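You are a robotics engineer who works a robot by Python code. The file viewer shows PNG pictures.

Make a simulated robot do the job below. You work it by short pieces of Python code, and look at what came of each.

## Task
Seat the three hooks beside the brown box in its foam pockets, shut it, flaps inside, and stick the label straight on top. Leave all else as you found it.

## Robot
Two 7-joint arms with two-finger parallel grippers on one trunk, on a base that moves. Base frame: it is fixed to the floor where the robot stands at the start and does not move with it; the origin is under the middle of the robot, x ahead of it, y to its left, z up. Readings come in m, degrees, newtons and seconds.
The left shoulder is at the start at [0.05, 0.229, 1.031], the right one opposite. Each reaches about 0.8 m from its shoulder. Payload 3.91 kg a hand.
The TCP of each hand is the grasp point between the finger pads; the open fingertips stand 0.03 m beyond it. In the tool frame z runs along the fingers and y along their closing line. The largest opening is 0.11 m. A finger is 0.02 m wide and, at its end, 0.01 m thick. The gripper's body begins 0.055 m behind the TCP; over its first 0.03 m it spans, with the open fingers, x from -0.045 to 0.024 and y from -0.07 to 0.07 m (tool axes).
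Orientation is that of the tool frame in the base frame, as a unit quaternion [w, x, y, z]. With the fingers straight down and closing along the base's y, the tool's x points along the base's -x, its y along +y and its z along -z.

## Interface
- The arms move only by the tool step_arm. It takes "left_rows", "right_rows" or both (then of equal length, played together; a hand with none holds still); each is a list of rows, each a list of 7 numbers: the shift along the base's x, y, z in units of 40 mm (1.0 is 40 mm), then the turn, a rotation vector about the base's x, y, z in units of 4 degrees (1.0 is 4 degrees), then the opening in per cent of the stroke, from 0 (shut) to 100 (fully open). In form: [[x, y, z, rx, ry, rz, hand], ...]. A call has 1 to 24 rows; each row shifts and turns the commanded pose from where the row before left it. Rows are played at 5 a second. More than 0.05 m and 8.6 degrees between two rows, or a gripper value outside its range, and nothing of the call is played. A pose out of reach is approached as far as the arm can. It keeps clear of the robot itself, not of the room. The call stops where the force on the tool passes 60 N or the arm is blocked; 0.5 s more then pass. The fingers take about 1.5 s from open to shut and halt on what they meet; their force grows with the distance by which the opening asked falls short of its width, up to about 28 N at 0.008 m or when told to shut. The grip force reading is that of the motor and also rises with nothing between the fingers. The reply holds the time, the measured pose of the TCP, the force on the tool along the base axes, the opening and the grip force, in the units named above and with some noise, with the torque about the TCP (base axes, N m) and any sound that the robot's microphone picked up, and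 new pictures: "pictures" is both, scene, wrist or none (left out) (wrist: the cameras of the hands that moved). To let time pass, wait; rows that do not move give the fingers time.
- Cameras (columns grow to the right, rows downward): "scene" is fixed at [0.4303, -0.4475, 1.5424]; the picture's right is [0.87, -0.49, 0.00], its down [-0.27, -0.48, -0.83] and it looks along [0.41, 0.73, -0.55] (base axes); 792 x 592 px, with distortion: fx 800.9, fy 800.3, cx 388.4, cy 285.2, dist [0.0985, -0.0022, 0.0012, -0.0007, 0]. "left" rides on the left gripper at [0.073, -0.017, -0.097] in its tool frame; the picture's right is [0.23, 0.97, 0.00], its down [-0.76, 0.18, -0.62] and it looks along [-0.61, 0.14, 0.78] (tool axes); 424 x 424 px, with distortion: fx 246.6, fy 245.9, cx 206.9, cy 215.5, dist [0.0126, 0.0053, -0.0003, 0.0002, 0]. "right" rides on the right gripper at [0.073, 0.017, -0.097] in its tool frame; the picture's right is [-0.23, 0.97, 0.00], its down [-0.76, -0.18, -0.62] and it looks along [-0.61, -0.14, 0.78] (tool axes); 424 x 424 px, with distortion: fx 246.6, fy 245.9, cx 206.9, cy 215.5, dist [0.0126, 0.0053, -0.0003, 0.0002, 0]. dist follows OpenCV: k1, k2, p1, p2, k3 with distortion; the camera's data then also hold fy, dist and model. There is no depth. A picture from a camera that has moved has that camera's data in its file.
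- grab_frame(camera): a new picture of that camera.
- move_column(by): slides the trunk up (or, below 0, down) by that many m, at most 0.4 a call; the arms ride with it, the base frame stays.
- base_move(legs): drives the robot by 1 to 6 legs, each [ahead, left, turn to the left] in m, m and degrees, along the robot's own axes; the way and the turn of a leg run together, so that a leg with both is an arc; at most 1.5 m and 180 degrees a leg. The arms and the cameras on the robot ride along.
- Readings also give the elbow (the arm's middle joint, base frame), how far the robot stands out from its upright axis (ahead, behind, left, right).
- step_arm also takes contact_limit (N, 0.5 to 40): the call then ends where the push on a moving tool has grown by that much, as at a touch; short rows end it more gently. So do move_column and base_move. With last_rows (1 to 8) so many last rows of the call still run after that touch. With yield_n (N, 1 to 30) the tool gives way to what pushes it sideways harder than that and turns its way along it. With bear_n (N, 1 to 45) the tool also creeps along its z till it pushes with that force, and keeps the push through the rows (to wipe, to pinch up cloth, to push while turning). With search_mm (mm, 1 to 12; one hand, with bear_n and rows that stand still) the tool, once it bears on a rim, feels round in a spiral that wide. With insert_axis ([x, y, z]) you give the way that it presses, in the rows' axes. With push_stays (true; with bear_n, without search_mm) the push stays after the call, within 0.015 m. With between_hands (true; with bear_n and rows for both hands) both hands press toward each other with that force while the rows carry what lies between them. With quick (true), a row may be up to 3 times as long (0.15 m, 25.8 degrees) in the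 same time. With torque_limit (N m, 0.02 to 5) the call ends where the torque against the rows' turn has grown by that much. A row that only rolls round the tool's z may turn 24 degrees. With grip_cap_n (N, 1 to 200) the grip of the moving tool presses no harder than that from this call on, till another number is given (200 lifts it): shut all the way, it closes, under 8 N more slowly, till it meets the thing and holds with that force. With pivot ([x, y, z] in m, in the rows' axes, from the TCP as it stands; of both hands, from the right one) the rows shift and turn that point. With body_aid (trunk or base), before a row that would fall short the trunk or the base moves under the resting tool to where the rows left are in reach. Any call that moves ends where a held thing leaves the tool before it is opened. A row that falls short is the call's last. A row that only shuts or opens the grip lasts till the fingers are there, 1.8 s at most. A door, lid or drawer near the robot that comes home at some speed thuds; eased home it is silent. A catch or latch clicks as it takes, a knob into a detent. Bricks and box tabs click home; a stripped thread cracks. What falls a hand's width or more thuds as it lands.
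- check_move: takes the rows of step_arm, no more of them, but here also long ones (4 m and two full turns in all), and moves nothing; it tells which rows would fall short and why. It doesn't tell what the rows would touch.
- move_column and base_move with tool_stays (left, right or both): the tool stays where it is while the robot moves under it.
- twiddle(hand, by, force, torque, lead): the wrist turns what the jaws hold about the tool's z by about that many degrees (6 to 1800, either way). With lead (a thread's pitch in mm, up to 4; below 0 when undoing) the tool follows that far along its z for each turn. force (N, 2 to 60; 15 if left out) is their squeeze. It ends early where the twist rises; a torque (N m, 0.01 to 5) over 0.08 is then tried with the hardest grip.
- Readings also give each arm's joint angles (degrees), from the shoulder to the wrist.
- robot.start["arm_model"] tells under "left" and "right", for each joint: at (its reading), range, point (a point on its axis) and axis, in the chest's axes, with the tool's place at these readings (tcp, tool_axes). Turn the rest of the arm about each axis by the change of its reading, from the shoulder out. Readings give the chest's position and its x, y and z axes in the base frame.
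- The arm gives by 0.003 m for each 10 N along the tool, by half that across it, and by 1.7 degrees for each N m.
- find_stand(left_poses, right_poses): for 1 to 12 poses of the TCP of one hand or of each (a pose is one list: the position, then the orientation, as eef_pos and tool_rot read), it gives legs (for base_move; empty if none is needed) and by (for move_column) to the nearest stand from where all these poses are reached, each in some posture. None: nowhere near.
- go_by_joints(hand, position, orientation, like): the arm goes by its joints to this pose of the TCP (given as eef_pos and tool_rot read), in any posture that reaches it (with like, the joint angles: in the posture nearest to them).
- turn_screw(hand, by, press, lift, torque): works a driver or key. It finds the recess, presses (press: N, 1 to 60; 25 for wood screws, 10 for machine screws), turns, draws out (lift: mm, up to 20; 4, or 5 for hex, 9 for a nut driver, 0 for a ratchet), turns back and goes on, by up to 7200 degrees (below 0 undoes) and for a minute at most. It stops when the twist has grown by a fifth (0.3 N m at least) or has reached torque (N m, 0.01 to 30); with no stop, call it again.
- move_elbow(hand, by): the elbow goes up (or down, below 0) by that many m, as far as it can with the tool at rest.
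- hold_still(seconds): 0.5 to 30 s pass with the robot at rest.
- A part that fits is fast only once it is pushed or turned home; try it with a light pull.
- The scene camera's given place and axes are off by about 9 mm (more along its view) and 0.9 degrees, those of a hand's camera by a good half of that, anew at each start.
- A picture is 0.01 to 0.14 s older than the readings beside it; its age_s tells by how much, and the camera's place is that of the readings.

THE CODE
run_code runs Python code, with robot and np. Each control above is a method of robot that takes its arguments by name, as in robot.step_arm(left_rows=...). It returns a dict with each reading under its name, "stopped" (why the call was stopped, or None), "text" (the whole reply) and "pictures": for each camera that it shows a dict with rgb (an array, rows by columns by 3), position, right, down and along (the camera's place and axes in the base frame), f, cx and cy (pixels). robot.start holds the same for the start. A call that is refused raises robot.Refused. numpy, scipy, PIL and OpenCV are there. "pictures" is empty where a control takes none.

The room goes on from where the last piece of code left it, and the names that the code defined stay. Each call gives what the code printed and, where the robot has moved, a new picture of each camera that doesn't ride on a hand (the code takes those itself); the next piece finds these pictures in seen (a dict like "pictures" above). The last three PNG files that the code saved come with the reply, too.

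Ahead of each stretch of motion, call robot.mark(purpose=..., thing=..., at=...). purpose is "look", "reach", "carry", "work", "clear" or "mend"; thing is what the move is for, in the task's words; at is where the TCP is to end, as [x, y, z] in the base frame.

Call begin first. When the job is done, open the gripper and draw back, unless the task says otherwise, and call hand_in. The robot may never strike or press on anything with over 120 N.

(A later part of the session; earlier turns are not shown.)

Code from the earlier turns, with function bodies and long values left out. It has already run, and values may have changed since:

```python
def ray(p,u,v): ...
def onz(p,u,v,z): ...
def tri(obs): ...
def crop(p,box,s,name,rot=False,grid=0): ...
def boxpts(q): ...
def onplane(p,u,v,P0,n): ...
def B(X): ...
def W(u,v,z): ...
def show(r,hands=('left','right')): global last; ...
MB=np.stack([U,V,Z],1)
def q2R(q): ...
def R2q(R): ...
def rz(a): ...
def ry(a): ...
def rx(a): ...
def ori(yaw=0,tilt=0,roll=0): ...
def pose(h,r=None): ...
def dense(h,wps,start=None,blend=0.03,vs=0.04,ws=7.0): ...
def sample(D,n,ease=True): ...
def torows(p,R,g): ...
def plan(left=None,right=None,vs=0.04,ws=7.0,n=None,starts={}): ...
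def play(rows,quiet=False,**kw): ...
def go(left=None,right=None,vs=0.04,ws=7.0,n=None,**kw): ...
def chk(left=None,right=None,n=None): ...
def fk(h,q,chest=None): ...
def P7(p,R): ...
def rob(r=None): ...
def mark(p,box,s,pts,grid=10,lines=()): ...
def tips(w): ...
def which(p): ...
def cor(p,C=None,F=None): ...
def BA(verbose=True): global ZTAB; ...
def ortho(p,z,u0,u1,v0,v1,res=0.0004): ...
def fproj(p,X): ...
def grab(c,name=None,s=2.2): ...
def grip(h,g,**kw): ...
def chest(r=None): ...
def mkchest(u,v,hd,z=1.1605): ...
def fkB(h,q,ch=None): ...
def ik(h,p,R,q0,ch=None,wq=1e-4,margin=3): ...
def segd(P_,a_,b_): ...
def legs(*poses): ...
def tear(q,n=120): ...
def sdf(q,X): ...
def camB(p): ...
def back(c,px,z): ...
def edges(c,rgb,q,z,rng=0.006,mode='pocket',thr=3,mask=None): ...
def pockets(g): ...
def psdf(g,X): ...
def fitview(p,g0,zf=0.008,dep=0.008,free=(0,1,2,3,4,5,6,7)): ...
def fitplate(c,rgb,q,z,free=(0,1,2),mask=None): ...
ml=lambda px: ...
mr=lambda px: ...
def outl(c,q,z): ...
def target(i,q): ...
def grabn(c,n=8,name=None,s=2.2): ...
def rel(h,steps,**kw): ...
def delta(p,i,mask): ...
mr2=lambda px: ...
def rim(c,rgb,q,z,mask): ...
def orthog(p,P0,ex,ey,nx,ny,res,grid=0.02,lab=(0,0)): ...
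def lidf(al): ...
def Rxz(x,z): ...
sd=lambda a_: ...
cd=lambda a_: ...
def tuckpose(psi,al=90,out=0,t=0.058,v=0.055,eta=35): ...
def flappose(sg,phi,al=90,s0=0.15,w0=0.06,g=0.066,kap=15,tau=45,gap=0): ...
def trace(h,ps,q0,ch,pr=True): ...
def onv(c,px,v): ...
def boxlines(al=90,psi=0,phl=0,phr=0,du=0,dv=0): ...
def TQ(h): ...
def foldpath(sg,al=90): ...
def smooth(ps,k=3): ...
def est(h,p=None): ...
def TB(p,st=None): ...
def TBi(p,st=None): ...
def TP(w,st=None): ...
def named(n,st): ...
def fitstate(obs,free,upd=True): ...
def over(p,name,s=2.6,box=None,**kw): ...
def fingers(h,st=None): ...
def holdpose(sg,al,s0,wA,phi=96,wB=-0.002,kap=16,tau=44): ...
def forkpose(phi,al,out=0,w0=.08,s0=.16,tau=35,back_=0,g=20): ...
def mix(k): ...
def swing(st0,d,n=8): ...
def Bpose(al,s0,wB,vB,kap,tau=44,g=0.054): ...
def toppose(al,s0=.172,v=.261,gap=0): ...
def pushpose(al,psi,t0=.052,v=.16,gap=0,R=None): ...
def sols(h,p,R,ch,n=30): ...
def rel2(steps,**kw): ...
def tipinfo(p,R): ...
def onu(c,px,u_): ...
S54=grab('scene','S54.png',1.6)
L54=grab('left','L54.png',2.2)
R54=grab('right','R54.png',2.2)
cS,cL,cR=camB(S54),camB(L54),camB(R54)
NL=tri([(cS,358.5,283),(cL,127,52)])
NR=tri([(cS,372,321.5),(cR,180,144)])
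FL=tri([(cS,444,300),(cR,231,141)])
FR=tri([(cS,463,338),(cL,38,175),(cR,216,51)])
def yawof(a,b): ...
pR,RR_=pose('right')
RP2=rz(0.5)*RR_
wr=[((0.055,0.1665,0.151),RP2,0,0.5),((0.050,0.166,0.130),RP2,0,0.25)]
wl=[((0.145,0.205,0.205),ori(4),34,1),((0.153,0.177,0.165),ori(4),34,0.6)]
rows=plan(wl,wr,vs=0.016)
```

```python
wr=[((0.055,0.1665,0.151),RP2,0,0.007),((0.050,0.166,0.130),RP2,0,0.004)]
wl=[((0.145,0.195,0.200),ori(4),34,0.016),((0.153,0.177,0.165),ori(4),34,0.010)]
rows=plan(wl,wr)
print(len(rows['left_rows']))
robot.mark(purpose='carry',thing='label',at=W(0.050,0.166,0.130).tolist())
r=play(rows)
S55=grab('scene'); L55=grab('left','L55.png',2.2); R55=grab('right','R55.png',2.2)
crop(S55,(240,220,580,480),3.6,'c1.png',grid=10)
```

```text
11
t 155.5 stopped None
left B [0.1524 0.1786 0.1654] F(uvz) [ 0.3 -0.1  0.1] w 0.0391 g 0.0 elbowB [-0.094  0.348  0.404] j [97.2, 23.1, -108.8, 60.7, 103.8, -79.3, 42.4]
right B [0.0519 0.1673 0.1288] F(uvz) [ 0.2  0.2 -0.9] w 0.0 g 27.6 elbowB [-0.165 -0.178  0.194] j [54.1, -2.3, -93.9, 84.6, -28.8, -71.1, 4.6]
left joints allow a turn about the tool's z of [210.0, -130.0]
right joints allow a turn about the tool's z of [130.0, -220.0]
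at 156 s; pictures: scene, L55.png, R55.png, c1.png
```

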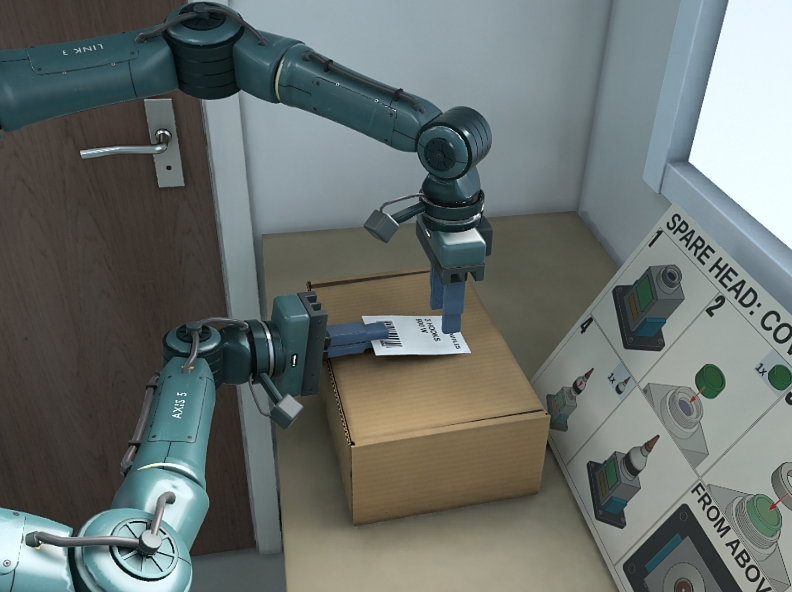

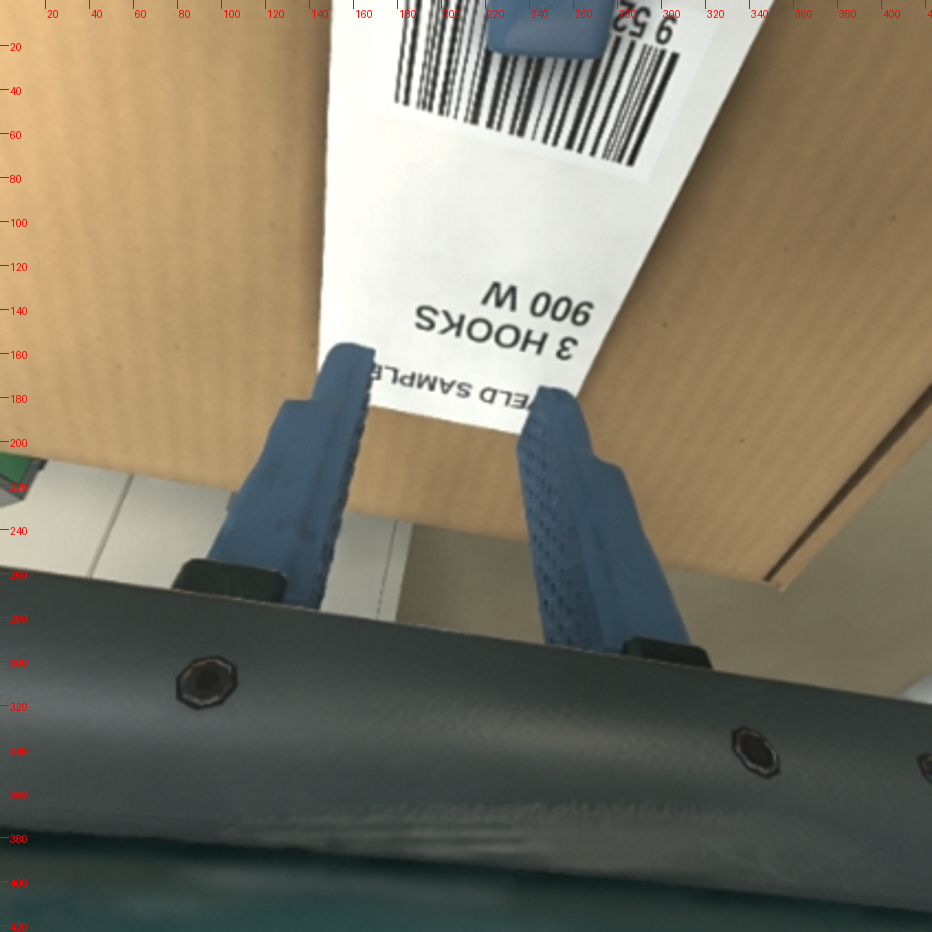

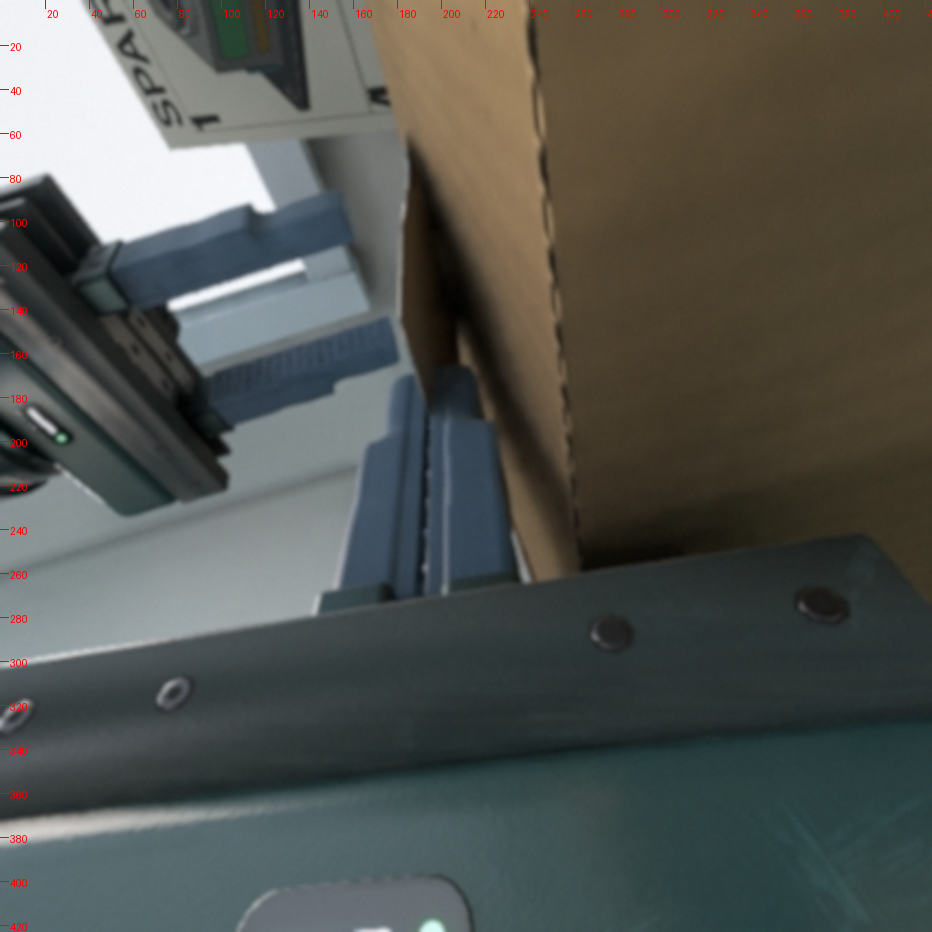

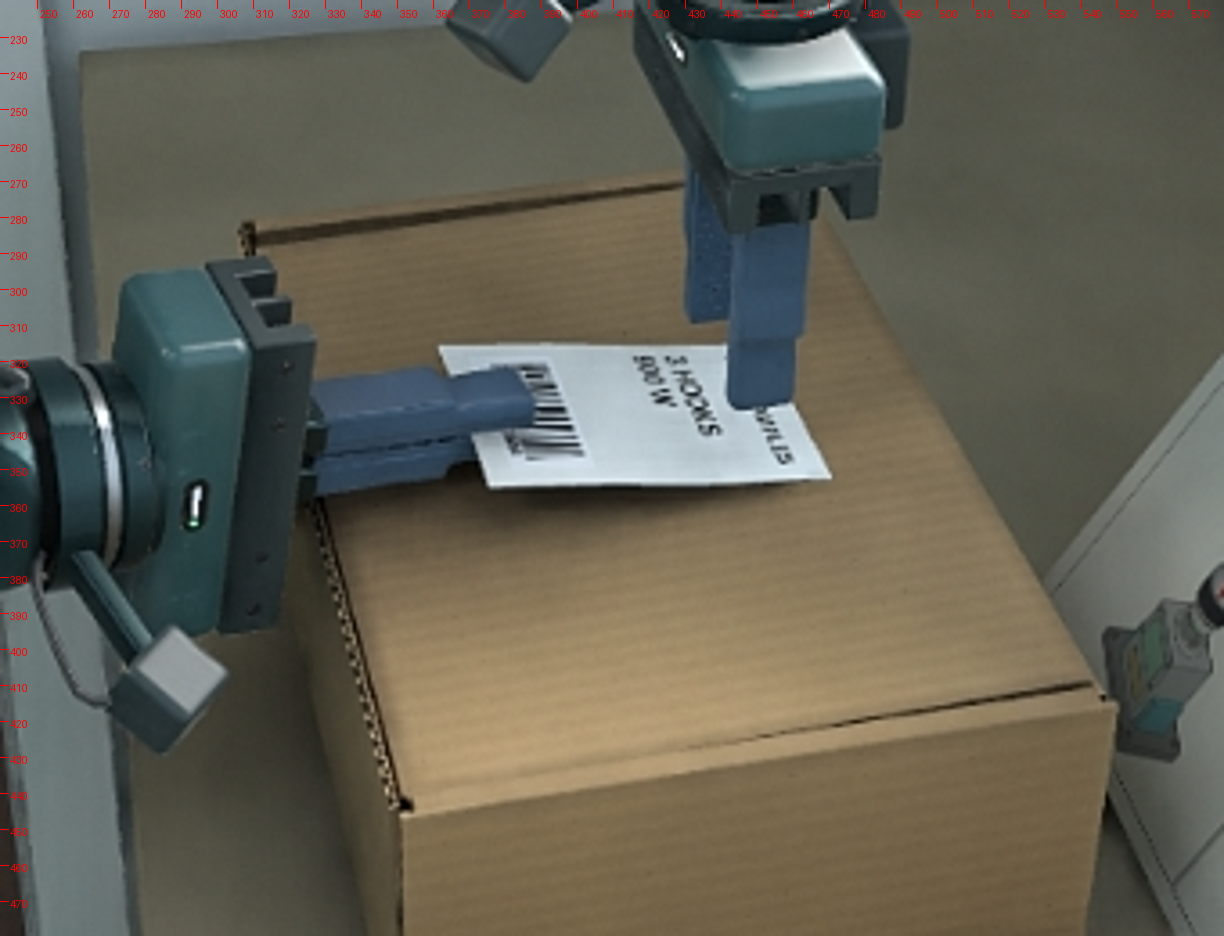

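```python
def edgepts(p,xs,yfun,hw=6):
    g=p['rgb'].astype(float)[...,2];out=[]
    for x in xs:
        y0=int(round(yfun(x)));col=g[y0-hw:y0+hw+1,x];d=np.abs(np.diff(col));k=int(np.argmax(d));lo=max(k-2,0);hi=min(k+3,len(d))
        out.append((x,y0-hw+0.5+np.sum(np.arange(lo,hi)*d[lo:hi])/np.sum(d[lo:hi])))
    return np.array(out)
cL=camB(L55)
e1=edgepts(L55,range(172,232,3),lambda x:183+(x-168)*(196-183)/(235-168))
e2=edgepts(L55,list(range(25,100,4))+list(range(165,235,4)),lambda x:205+x*(265-205)/348)
for e in(e1,e2):
    P=back(cL,e,0.108);k=np.polyfit(P[:,1],P[:,0],1);print('yaw',-np.degrees(np.arctan(k[0])),'u at v=.177',np.polyval(k,.177))
print(back(camB(S55),[[470,352]],0.109),back(camB(S55),[[375,354.5],[361,315]],0.127))
im=orthog(L55,(0.24,0.34,0.108),(0,-1,0),(-1,0,0),900,600,0.0003,lab=(1,0));im.save('o1.png')
print(est('left',L55)[0])
```

```text
yaw 4.236964666404566 u at v=.177 0.176175624260755
yaw 4.293250371854767 u at v=.177 0.22201205239781055
[[0.1743 0.1392]] [[0.0621 0.1286]
 [0.057  0.2057]]
[0.1526 0.1787 0.1658]
at 156 s; pictures: o1.png
```

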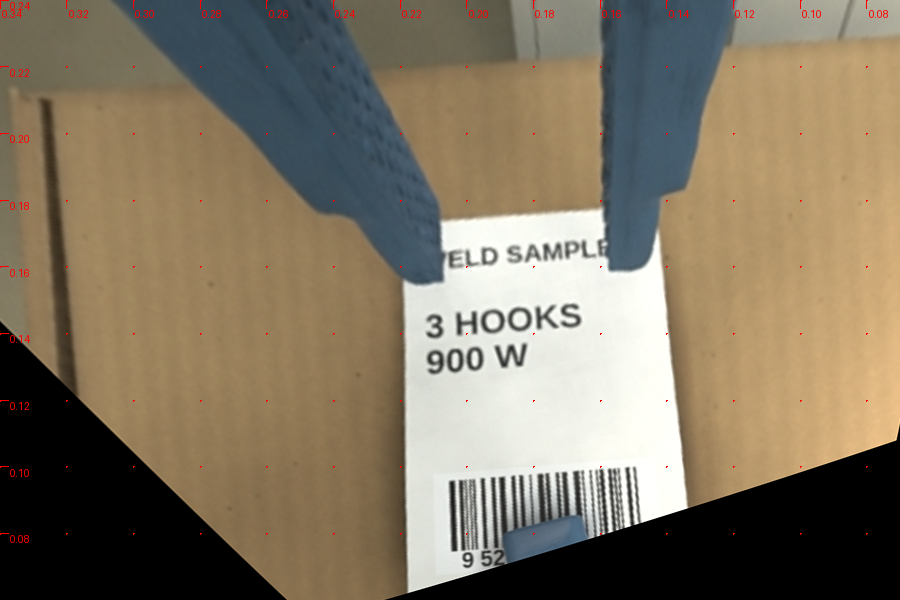

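```python
robot.mark(purpose='work',thing='label',at=W(0.157,0.179,0.137).tolist())
r=rel('left',[((0.004,0,-0.018),3),((0,0,-0.014),7)],contact_limit=5)
L56=grab('left','L56.png',2.2); R56=grab('right','R56.png',2.2);S56=grab('scene')
crop(S56,(240,220,580,480),3.6,'c1.png',grid=10)
show(r,['right'])
```

```text
t 158.2 stopped stopped in row 10 (left hand): the force on the tool changed by as much as was asked; the commanded pose now lies on the row's line, as far along as the tool got
left B [0.1559 0.1785 0.1407] F(uvz) [-0.7  0.3  1.5] w 0.0391 g 0.2 elbowB [-0.089  0.345  0.386] j [94.1, 22.0, -108.6, 58.3, 102.5, -77.4, 41.5]
left joints allow a turn about the tool's z of [210.0, -130.0]
stopped in row 10 (left hand) the force on the tool changed by as much as was asked; the commanded pose now lies on the row's line, as far along as the tool got
t 158.2 stopped stopped in row 10 (left hand): the force on the tool changed by as much as was asked; the commanded pose now lies on the row's line, as far along as the tool got
right B [0.0523 0.1672 0.1288] F(uvz) [0.5 0.2 0.4] w 0.0 g 27.1 elbowB [-0.165 -0.178  0.194] j [54.1, -2.3, -93.9, 84.5, -28.7, -71.1, 4.5]
left joints allow a turn about the tool's z of [210.0, -130.0]
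stopped in row 10 (left hand) the force on the tool changed by as much as was asked; the commanded pose now lies on the row's line, as far along as the tool got
at 158 s; pictures: scene, L56.png, R56.png, c1.png
```

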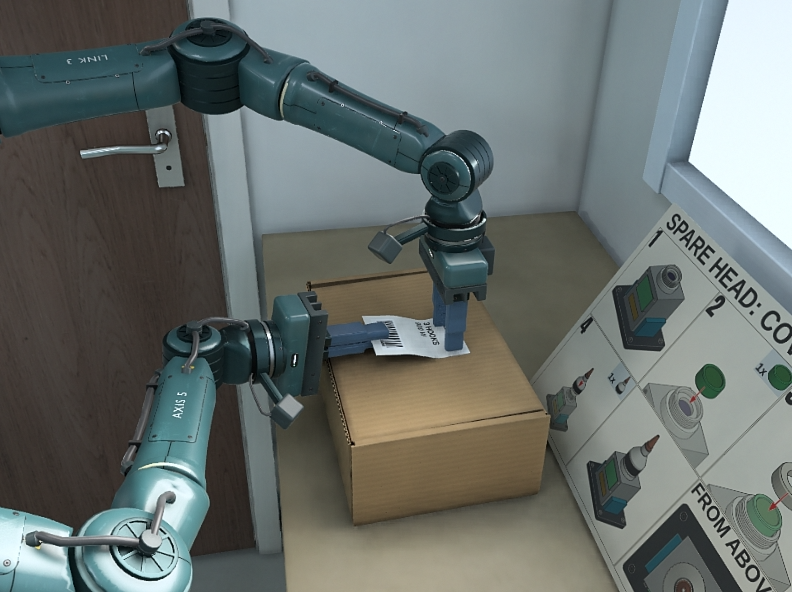

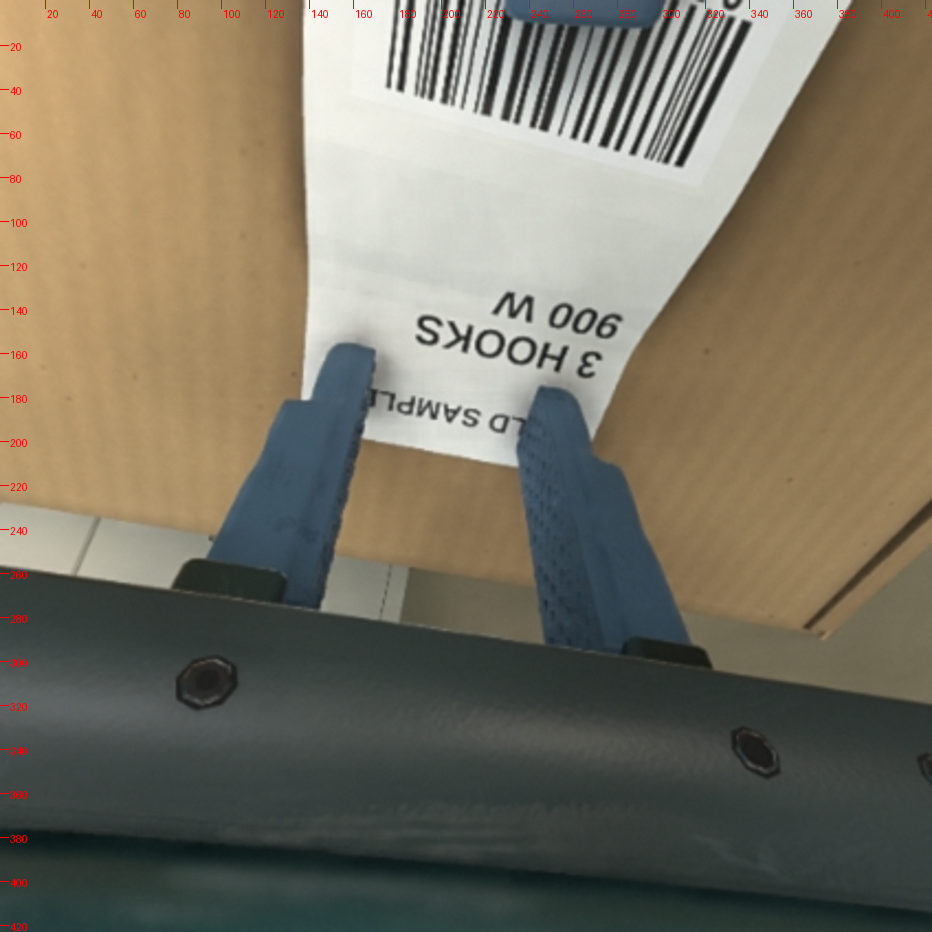

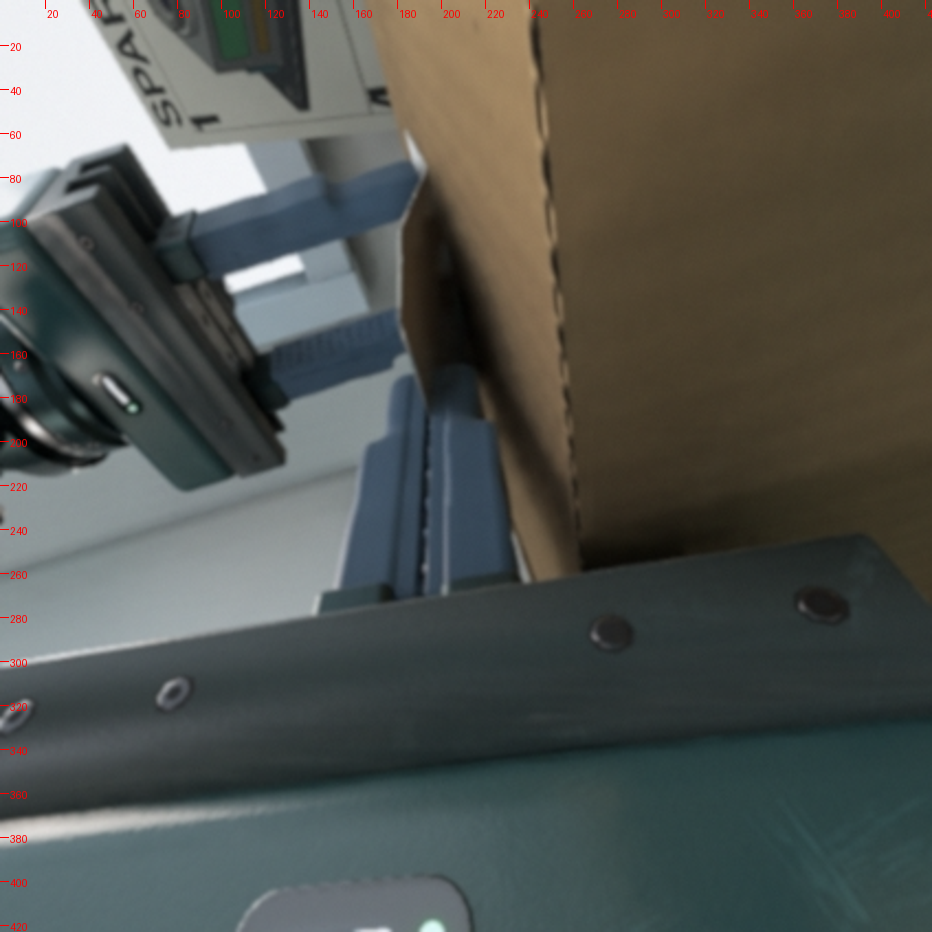

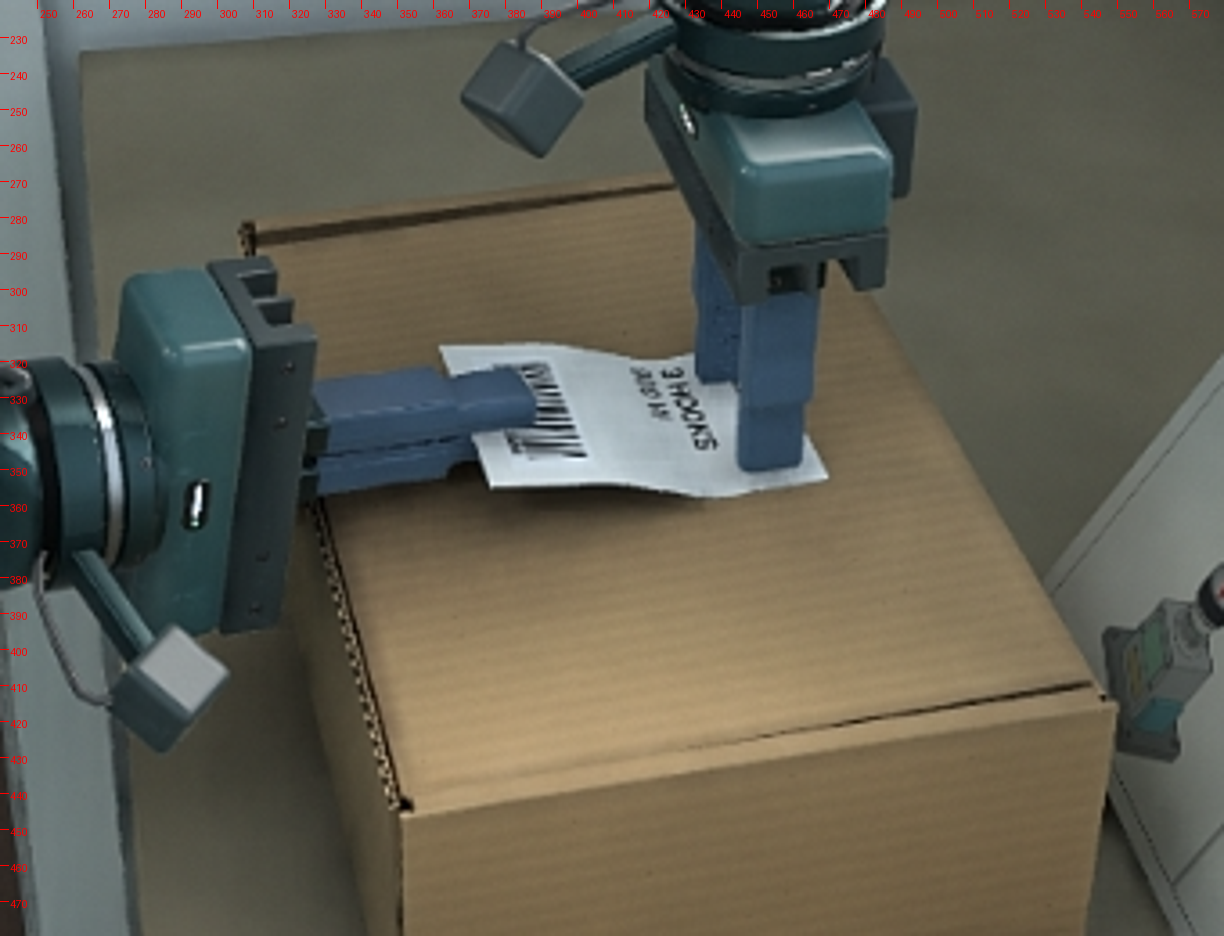

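```python
def row(d,g,w=(0,0,0)): return [float(x) for x in [*(MB@np.array(d)/.04),*(MB@np.array(w)/4),g]]
robot.mark(purpose='clear',thing='label',at=W(0.010,0.160,0.132).tolist())
Lr=[row((0,0,-0.0008),34)]*2+[row((0,0,0),34)]*8
Rr=[row((0,0,0),0),row((0,0,0.0005),9),row((0,0,0.001),9),row((0,0,0.001),9),row((-0.002,0,0.0005),9),row((-0.005,-0.0005,0),9),row((-0.007,-0.001,0),9),row((-0.008,-0.001,0),9),row((-0.01,-0.002,0),9),row((-0.01,-0.002,0),9)]
r=play({'left_rows':Lr,'right_rows':Rr})
L57=grab('left','L57.png',2.2); R57=grab('right','R57.png',2.2);S57=grab('scene')
crop(S57,(240,220,580,480),3.6,'c1.png',grid=10)
```

```text
t 160.8 stopped None
left B [0.1557 0.1786 0.1404] F(uvz) [ 0.7 -0.4  3. ] w 0.0391 g 0.1 elbowB [-0.089  0.345  0.386] j [94.1, 22.0, -108.6, 58.3, 102.3, -77.3, 41.6]
right B [0.0076 0.1591 0.1312] F(uvz) [ 0.2 -0.  -0.5] w 0.0101 g 0.1 elbowB [-0.174 -0.188  0.181] j [51.4, -0.4, -95.2, 93.3, -30.9, -77.8, 2.1]
left joints allow a turn about the tool's z of [210.0, -130.0]
right joints allow a turn about the tool's z of [130.0, -220.0]
at 161 s; pictures: scene, L57.png, R57.png, c1.png
```

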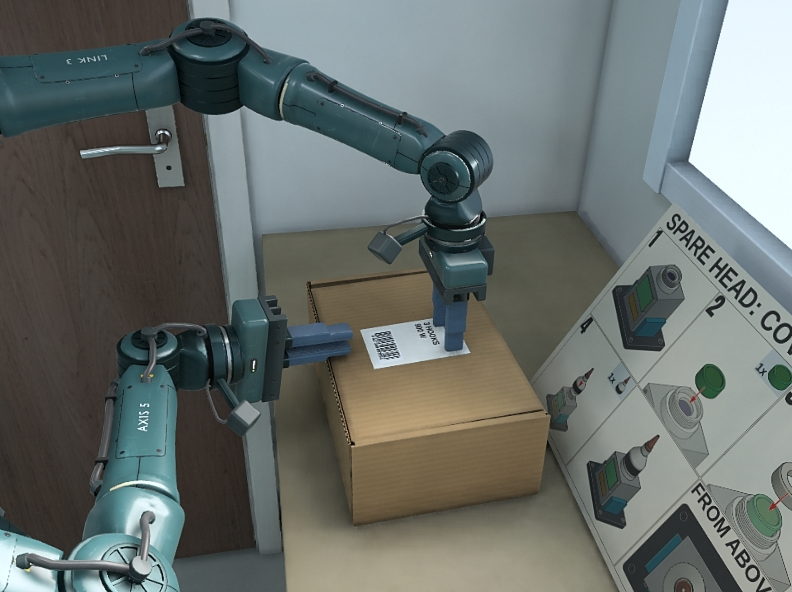

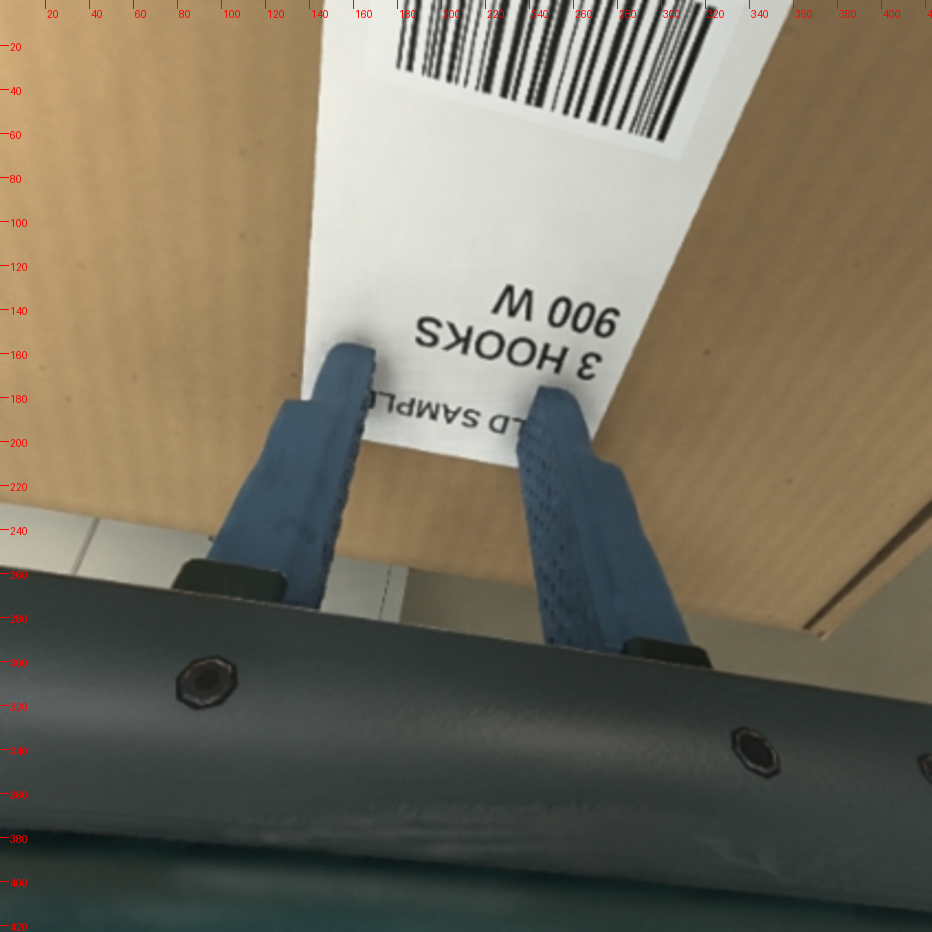

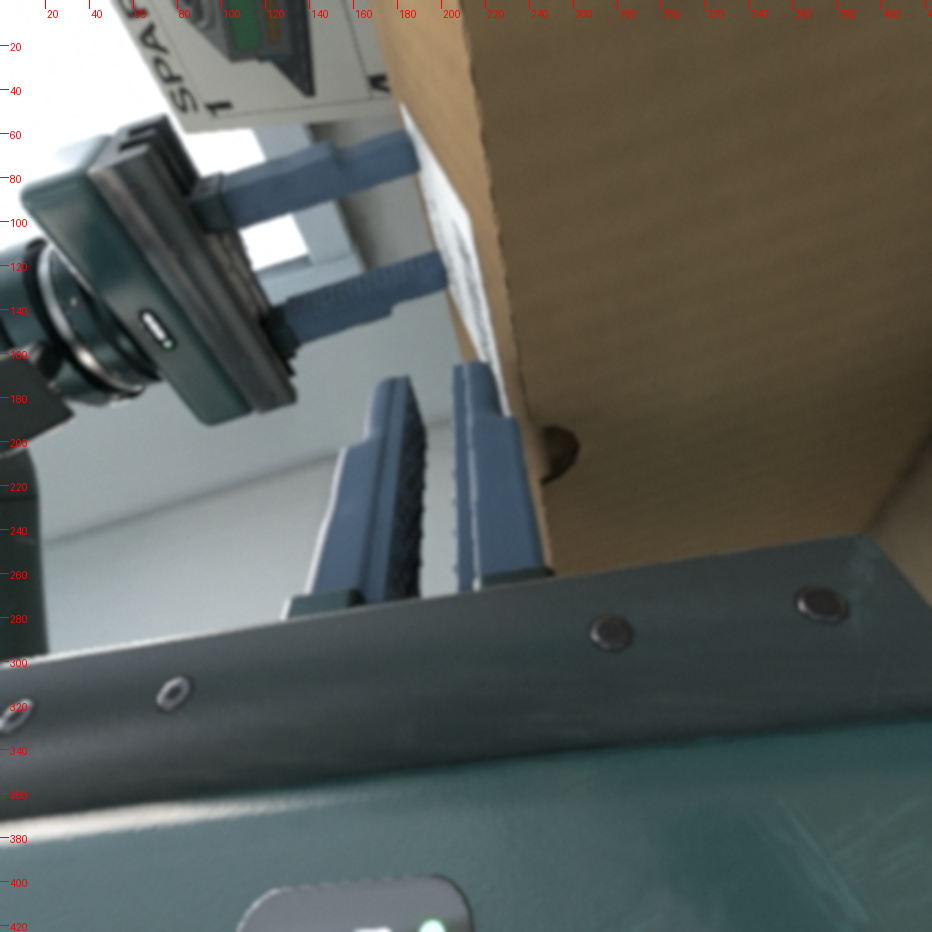

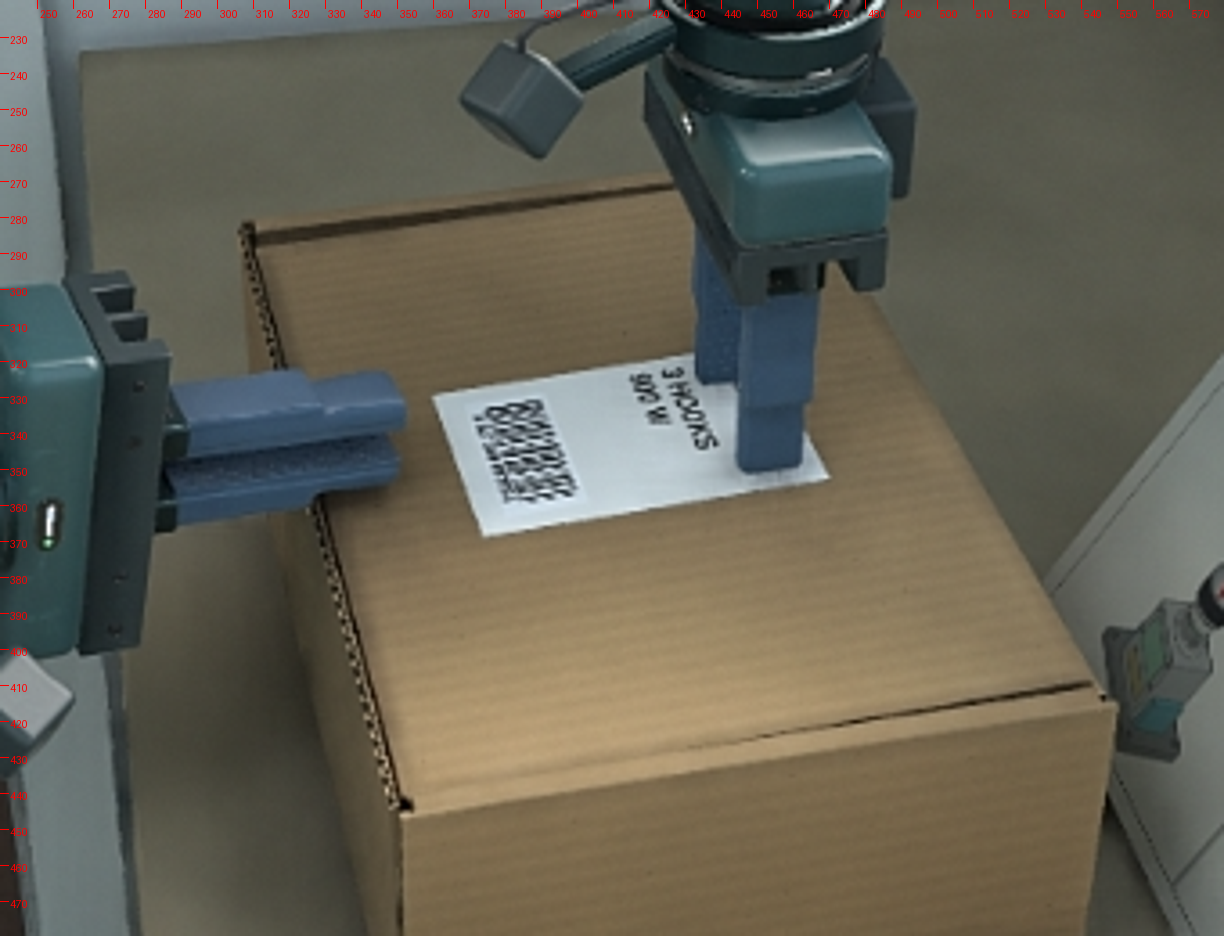

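```python
pR,RR_=pose('right')
wr=[((-0.030,0.135,0.142),RR_,12,0.015),((-0.05,0.04,0.19),rz(-4)*RR_,50,0.025),((-0.055,-0.06,0.22),rz(-8)*RR_,100,0.025)]
rows=plan(None,wr);n=len(rows['right_rows'])
rows['left_rows']=[row((0,0,-0.0007),34)]*3+[row((0,0,0),34)]*(n-3)
c=robot.check_move(**rows)['text'];print(n,c)
if 'every row is in reach' in c:
    robot.mark(purpose='clear',thing='label',at=W(-0.055,-0.06,0.22).tolist())
    r=play(rows)
    R58=grab('right','R58.png',2.2);S58=grab('scene')
    crop(S58,(240,220,580,480),3.6,'c1.png',grid=10)
```

```text
13 every row is in reach
t 164.3 stopped None
right B [-0.0527 -0.0595  0.2185] F(uvz) [-0.1 -0.3  0.2] w 0.11 g 0.2 elbowB [-0.218 -0.38   0.227] j [55.0, 37.8, -91.7, 139.8, -27.3, -90.9, -3.9]
left B [0.1557 0.1784 0.1404] F(uvz) [-1.1  1.8  6.5] w 0.0391 g 0.2 elbowB [-0.085  0.342  0.387] j [94.0, 21.9, -108.7, 58.3, 102.2, -77.2, 41.7]
left joints allow a turn about the tool's z of [210.0, -130.0]
right joints allow a turn about the tool's z of [220.0, -230.0]
at 164 s; pictures: scene, R58.png, c1.png
```

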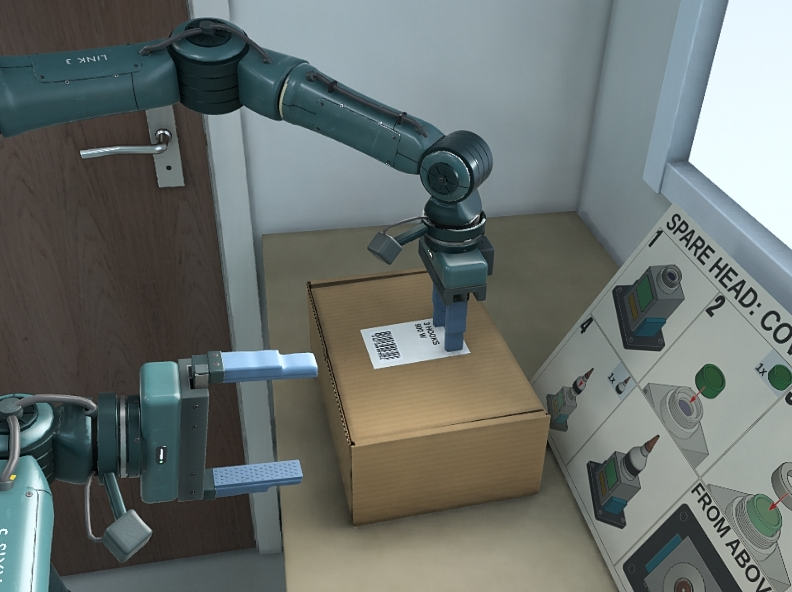

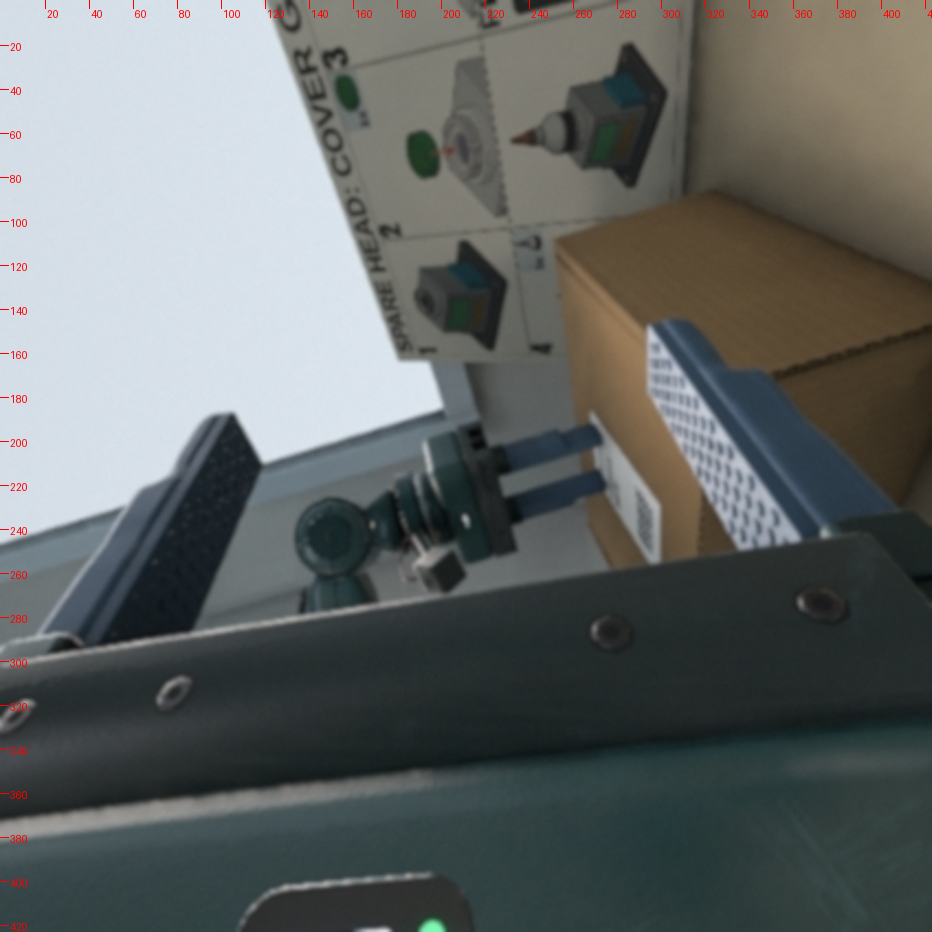

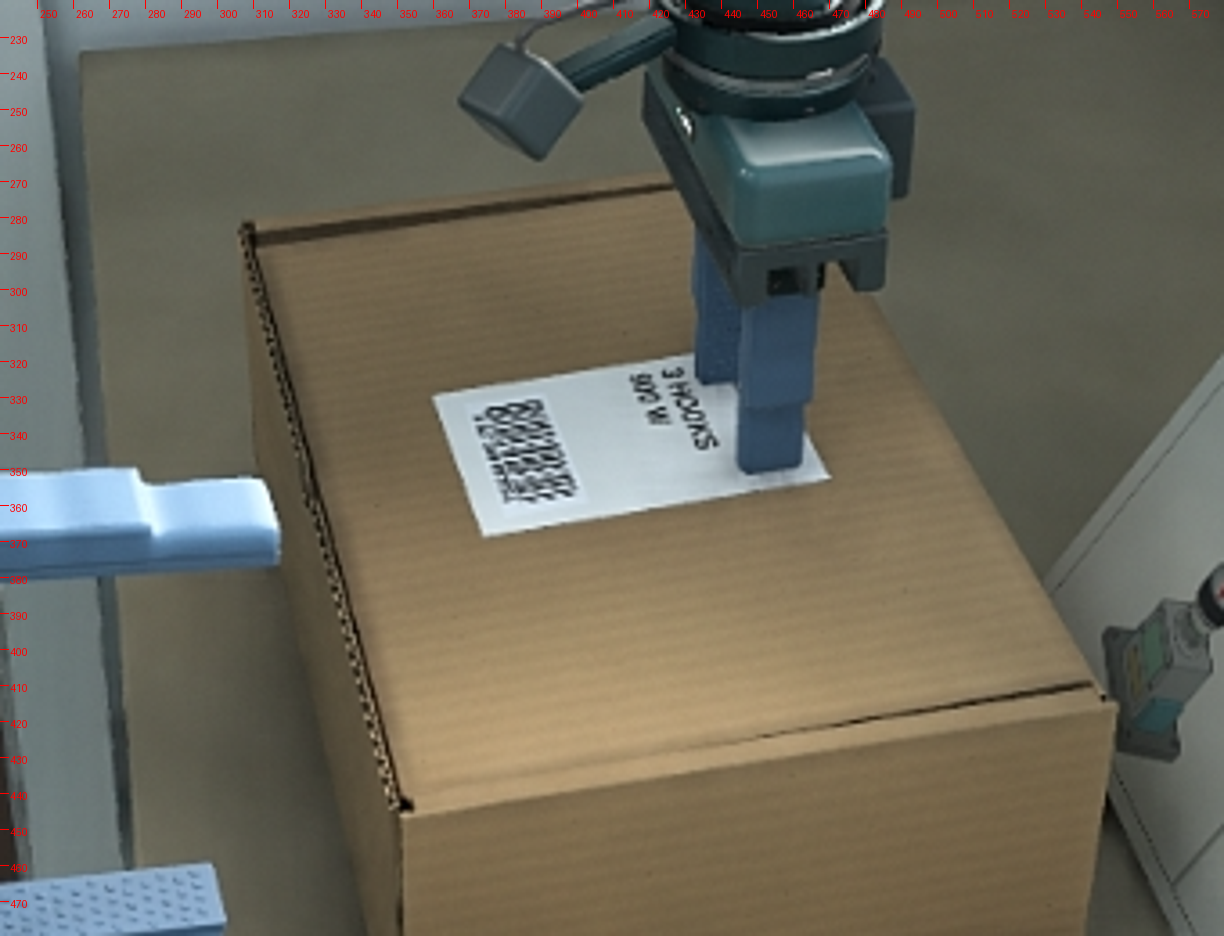

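```python
robot.mark(purpose='work',thing='label',at=W(0.117,0.175,0.139).tolist())
hop=lambda du,dv,extra=0:[((0,0,0.007),1),((du*.15,dv*.15,0.006),1),((du*.35,dv*.35,0.001),1),((du*.35,dv*.35,-0.001),1),((du*.15,dv*.15,-0.004),1),((0,0,-0.009-extra),4),((0,0,0),3)]
r=rel('left',hop(-0.039,-0.004))
S59=grab('scene');crop(S59,(240,220,580,480),3.6,'c1.png',grid=10);L59=grab('left','L59.png',2.2)
```

```text
t 166.8 stopped None
left B [0.116  0.1732 0.1384] F(uvz) [-1.4  1.   4.9] w 0.0387 g 0.0 elbowB [-0.101  0.374  0.395] j [95.6, 27.7, -108.7, 73.0, 99.3, -75.9, 50.7]
left joints allow a turn about the tool's z of [220.0, -120.0]
at 167 s; pictures: scene, c1.png, L59.png
```

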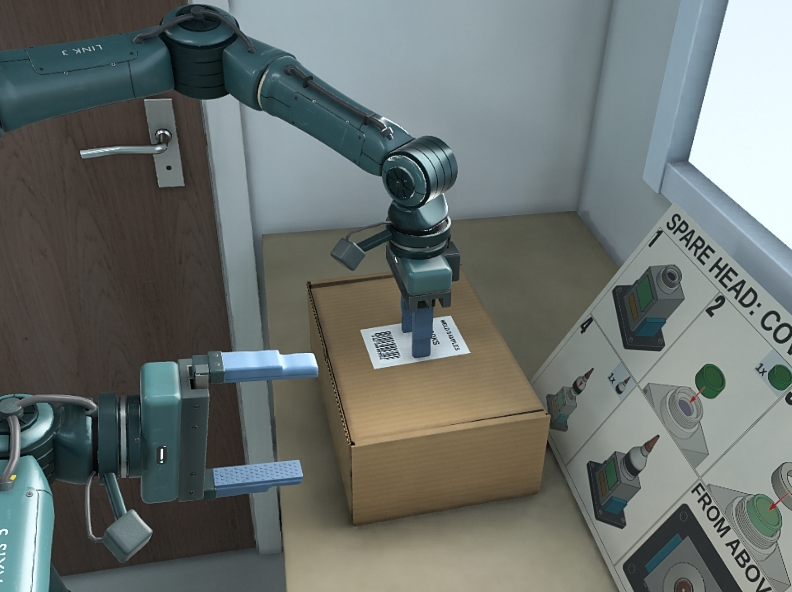

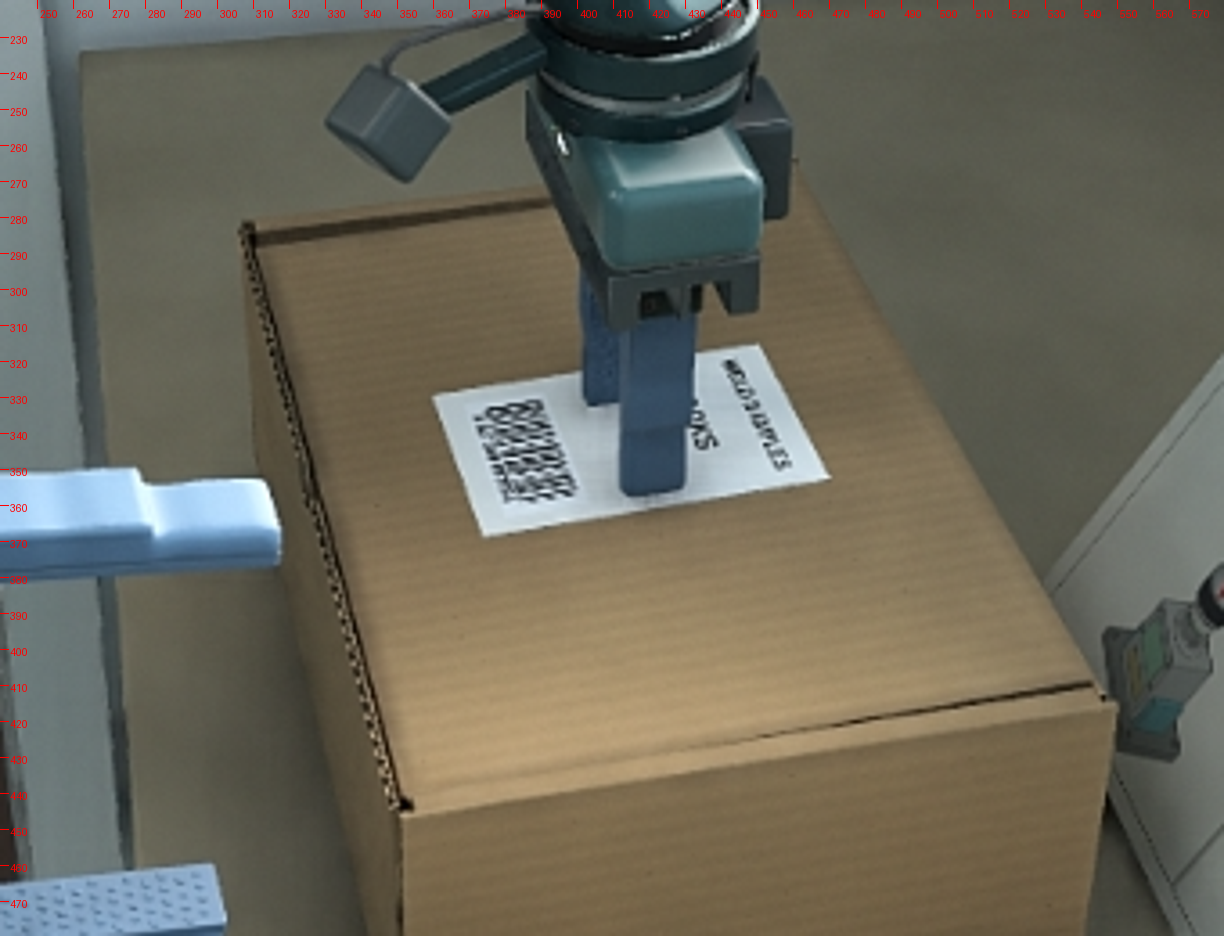

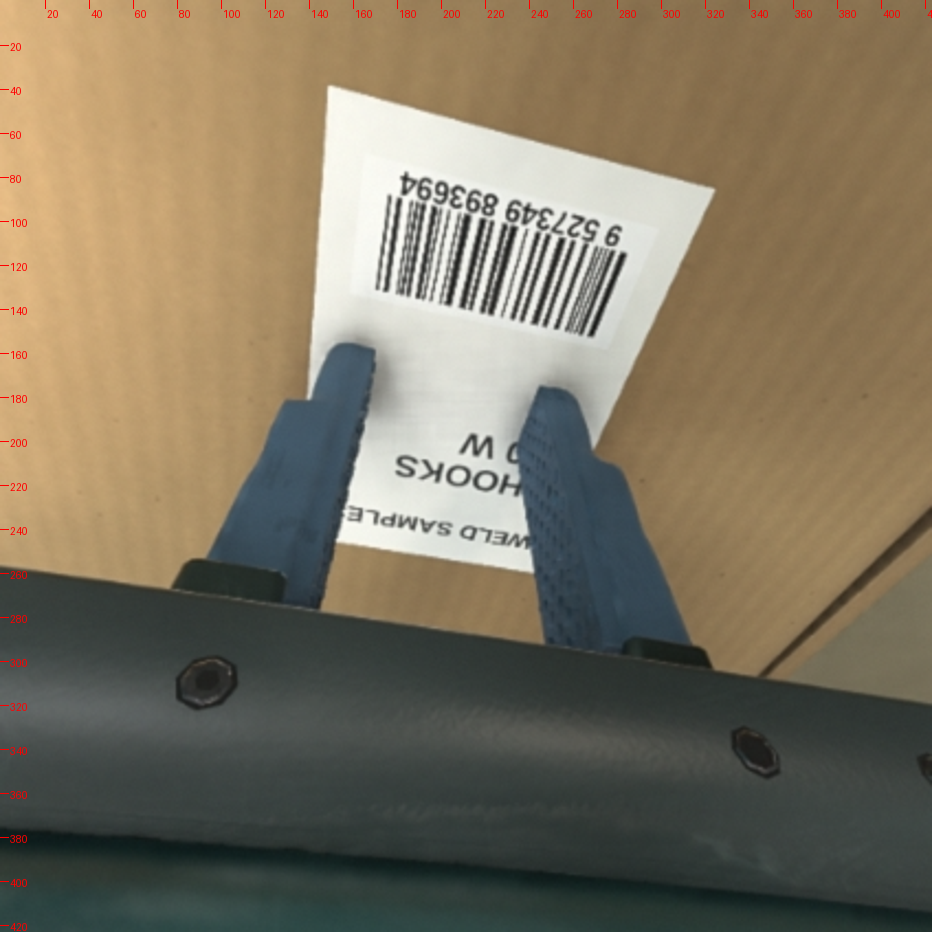

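```python
robot.mark(purpose='work',thing='label',at=W(0.077,0.171,0.137).tolist())
r=rel('left',[((0,0,-0.0012),1),((0,0,0),2)]+hop(-0.039,-0.002,0.0012))
S60=grab('scene');crop(S60,(240,220,580,480),3.6,'c1.png',grid=10);L60=grab('left','L60.png',2.2)
```

```text
t 169.9 stopped None
left B [0.0773 0.1718 0.136 ] F(uvz) [-1.4  0.9  6.7] w 0.0387 g 0.0 elbowB [-0.109  0.398  0.402] j [97.7, 32.2, -110.6, 85.2, 97.7, -74.0, 58.2]
left joints allow a turn about the tool's z of [230.0, -110.0]
at 170 s; pictures: scene, c1.png, L60.png
```

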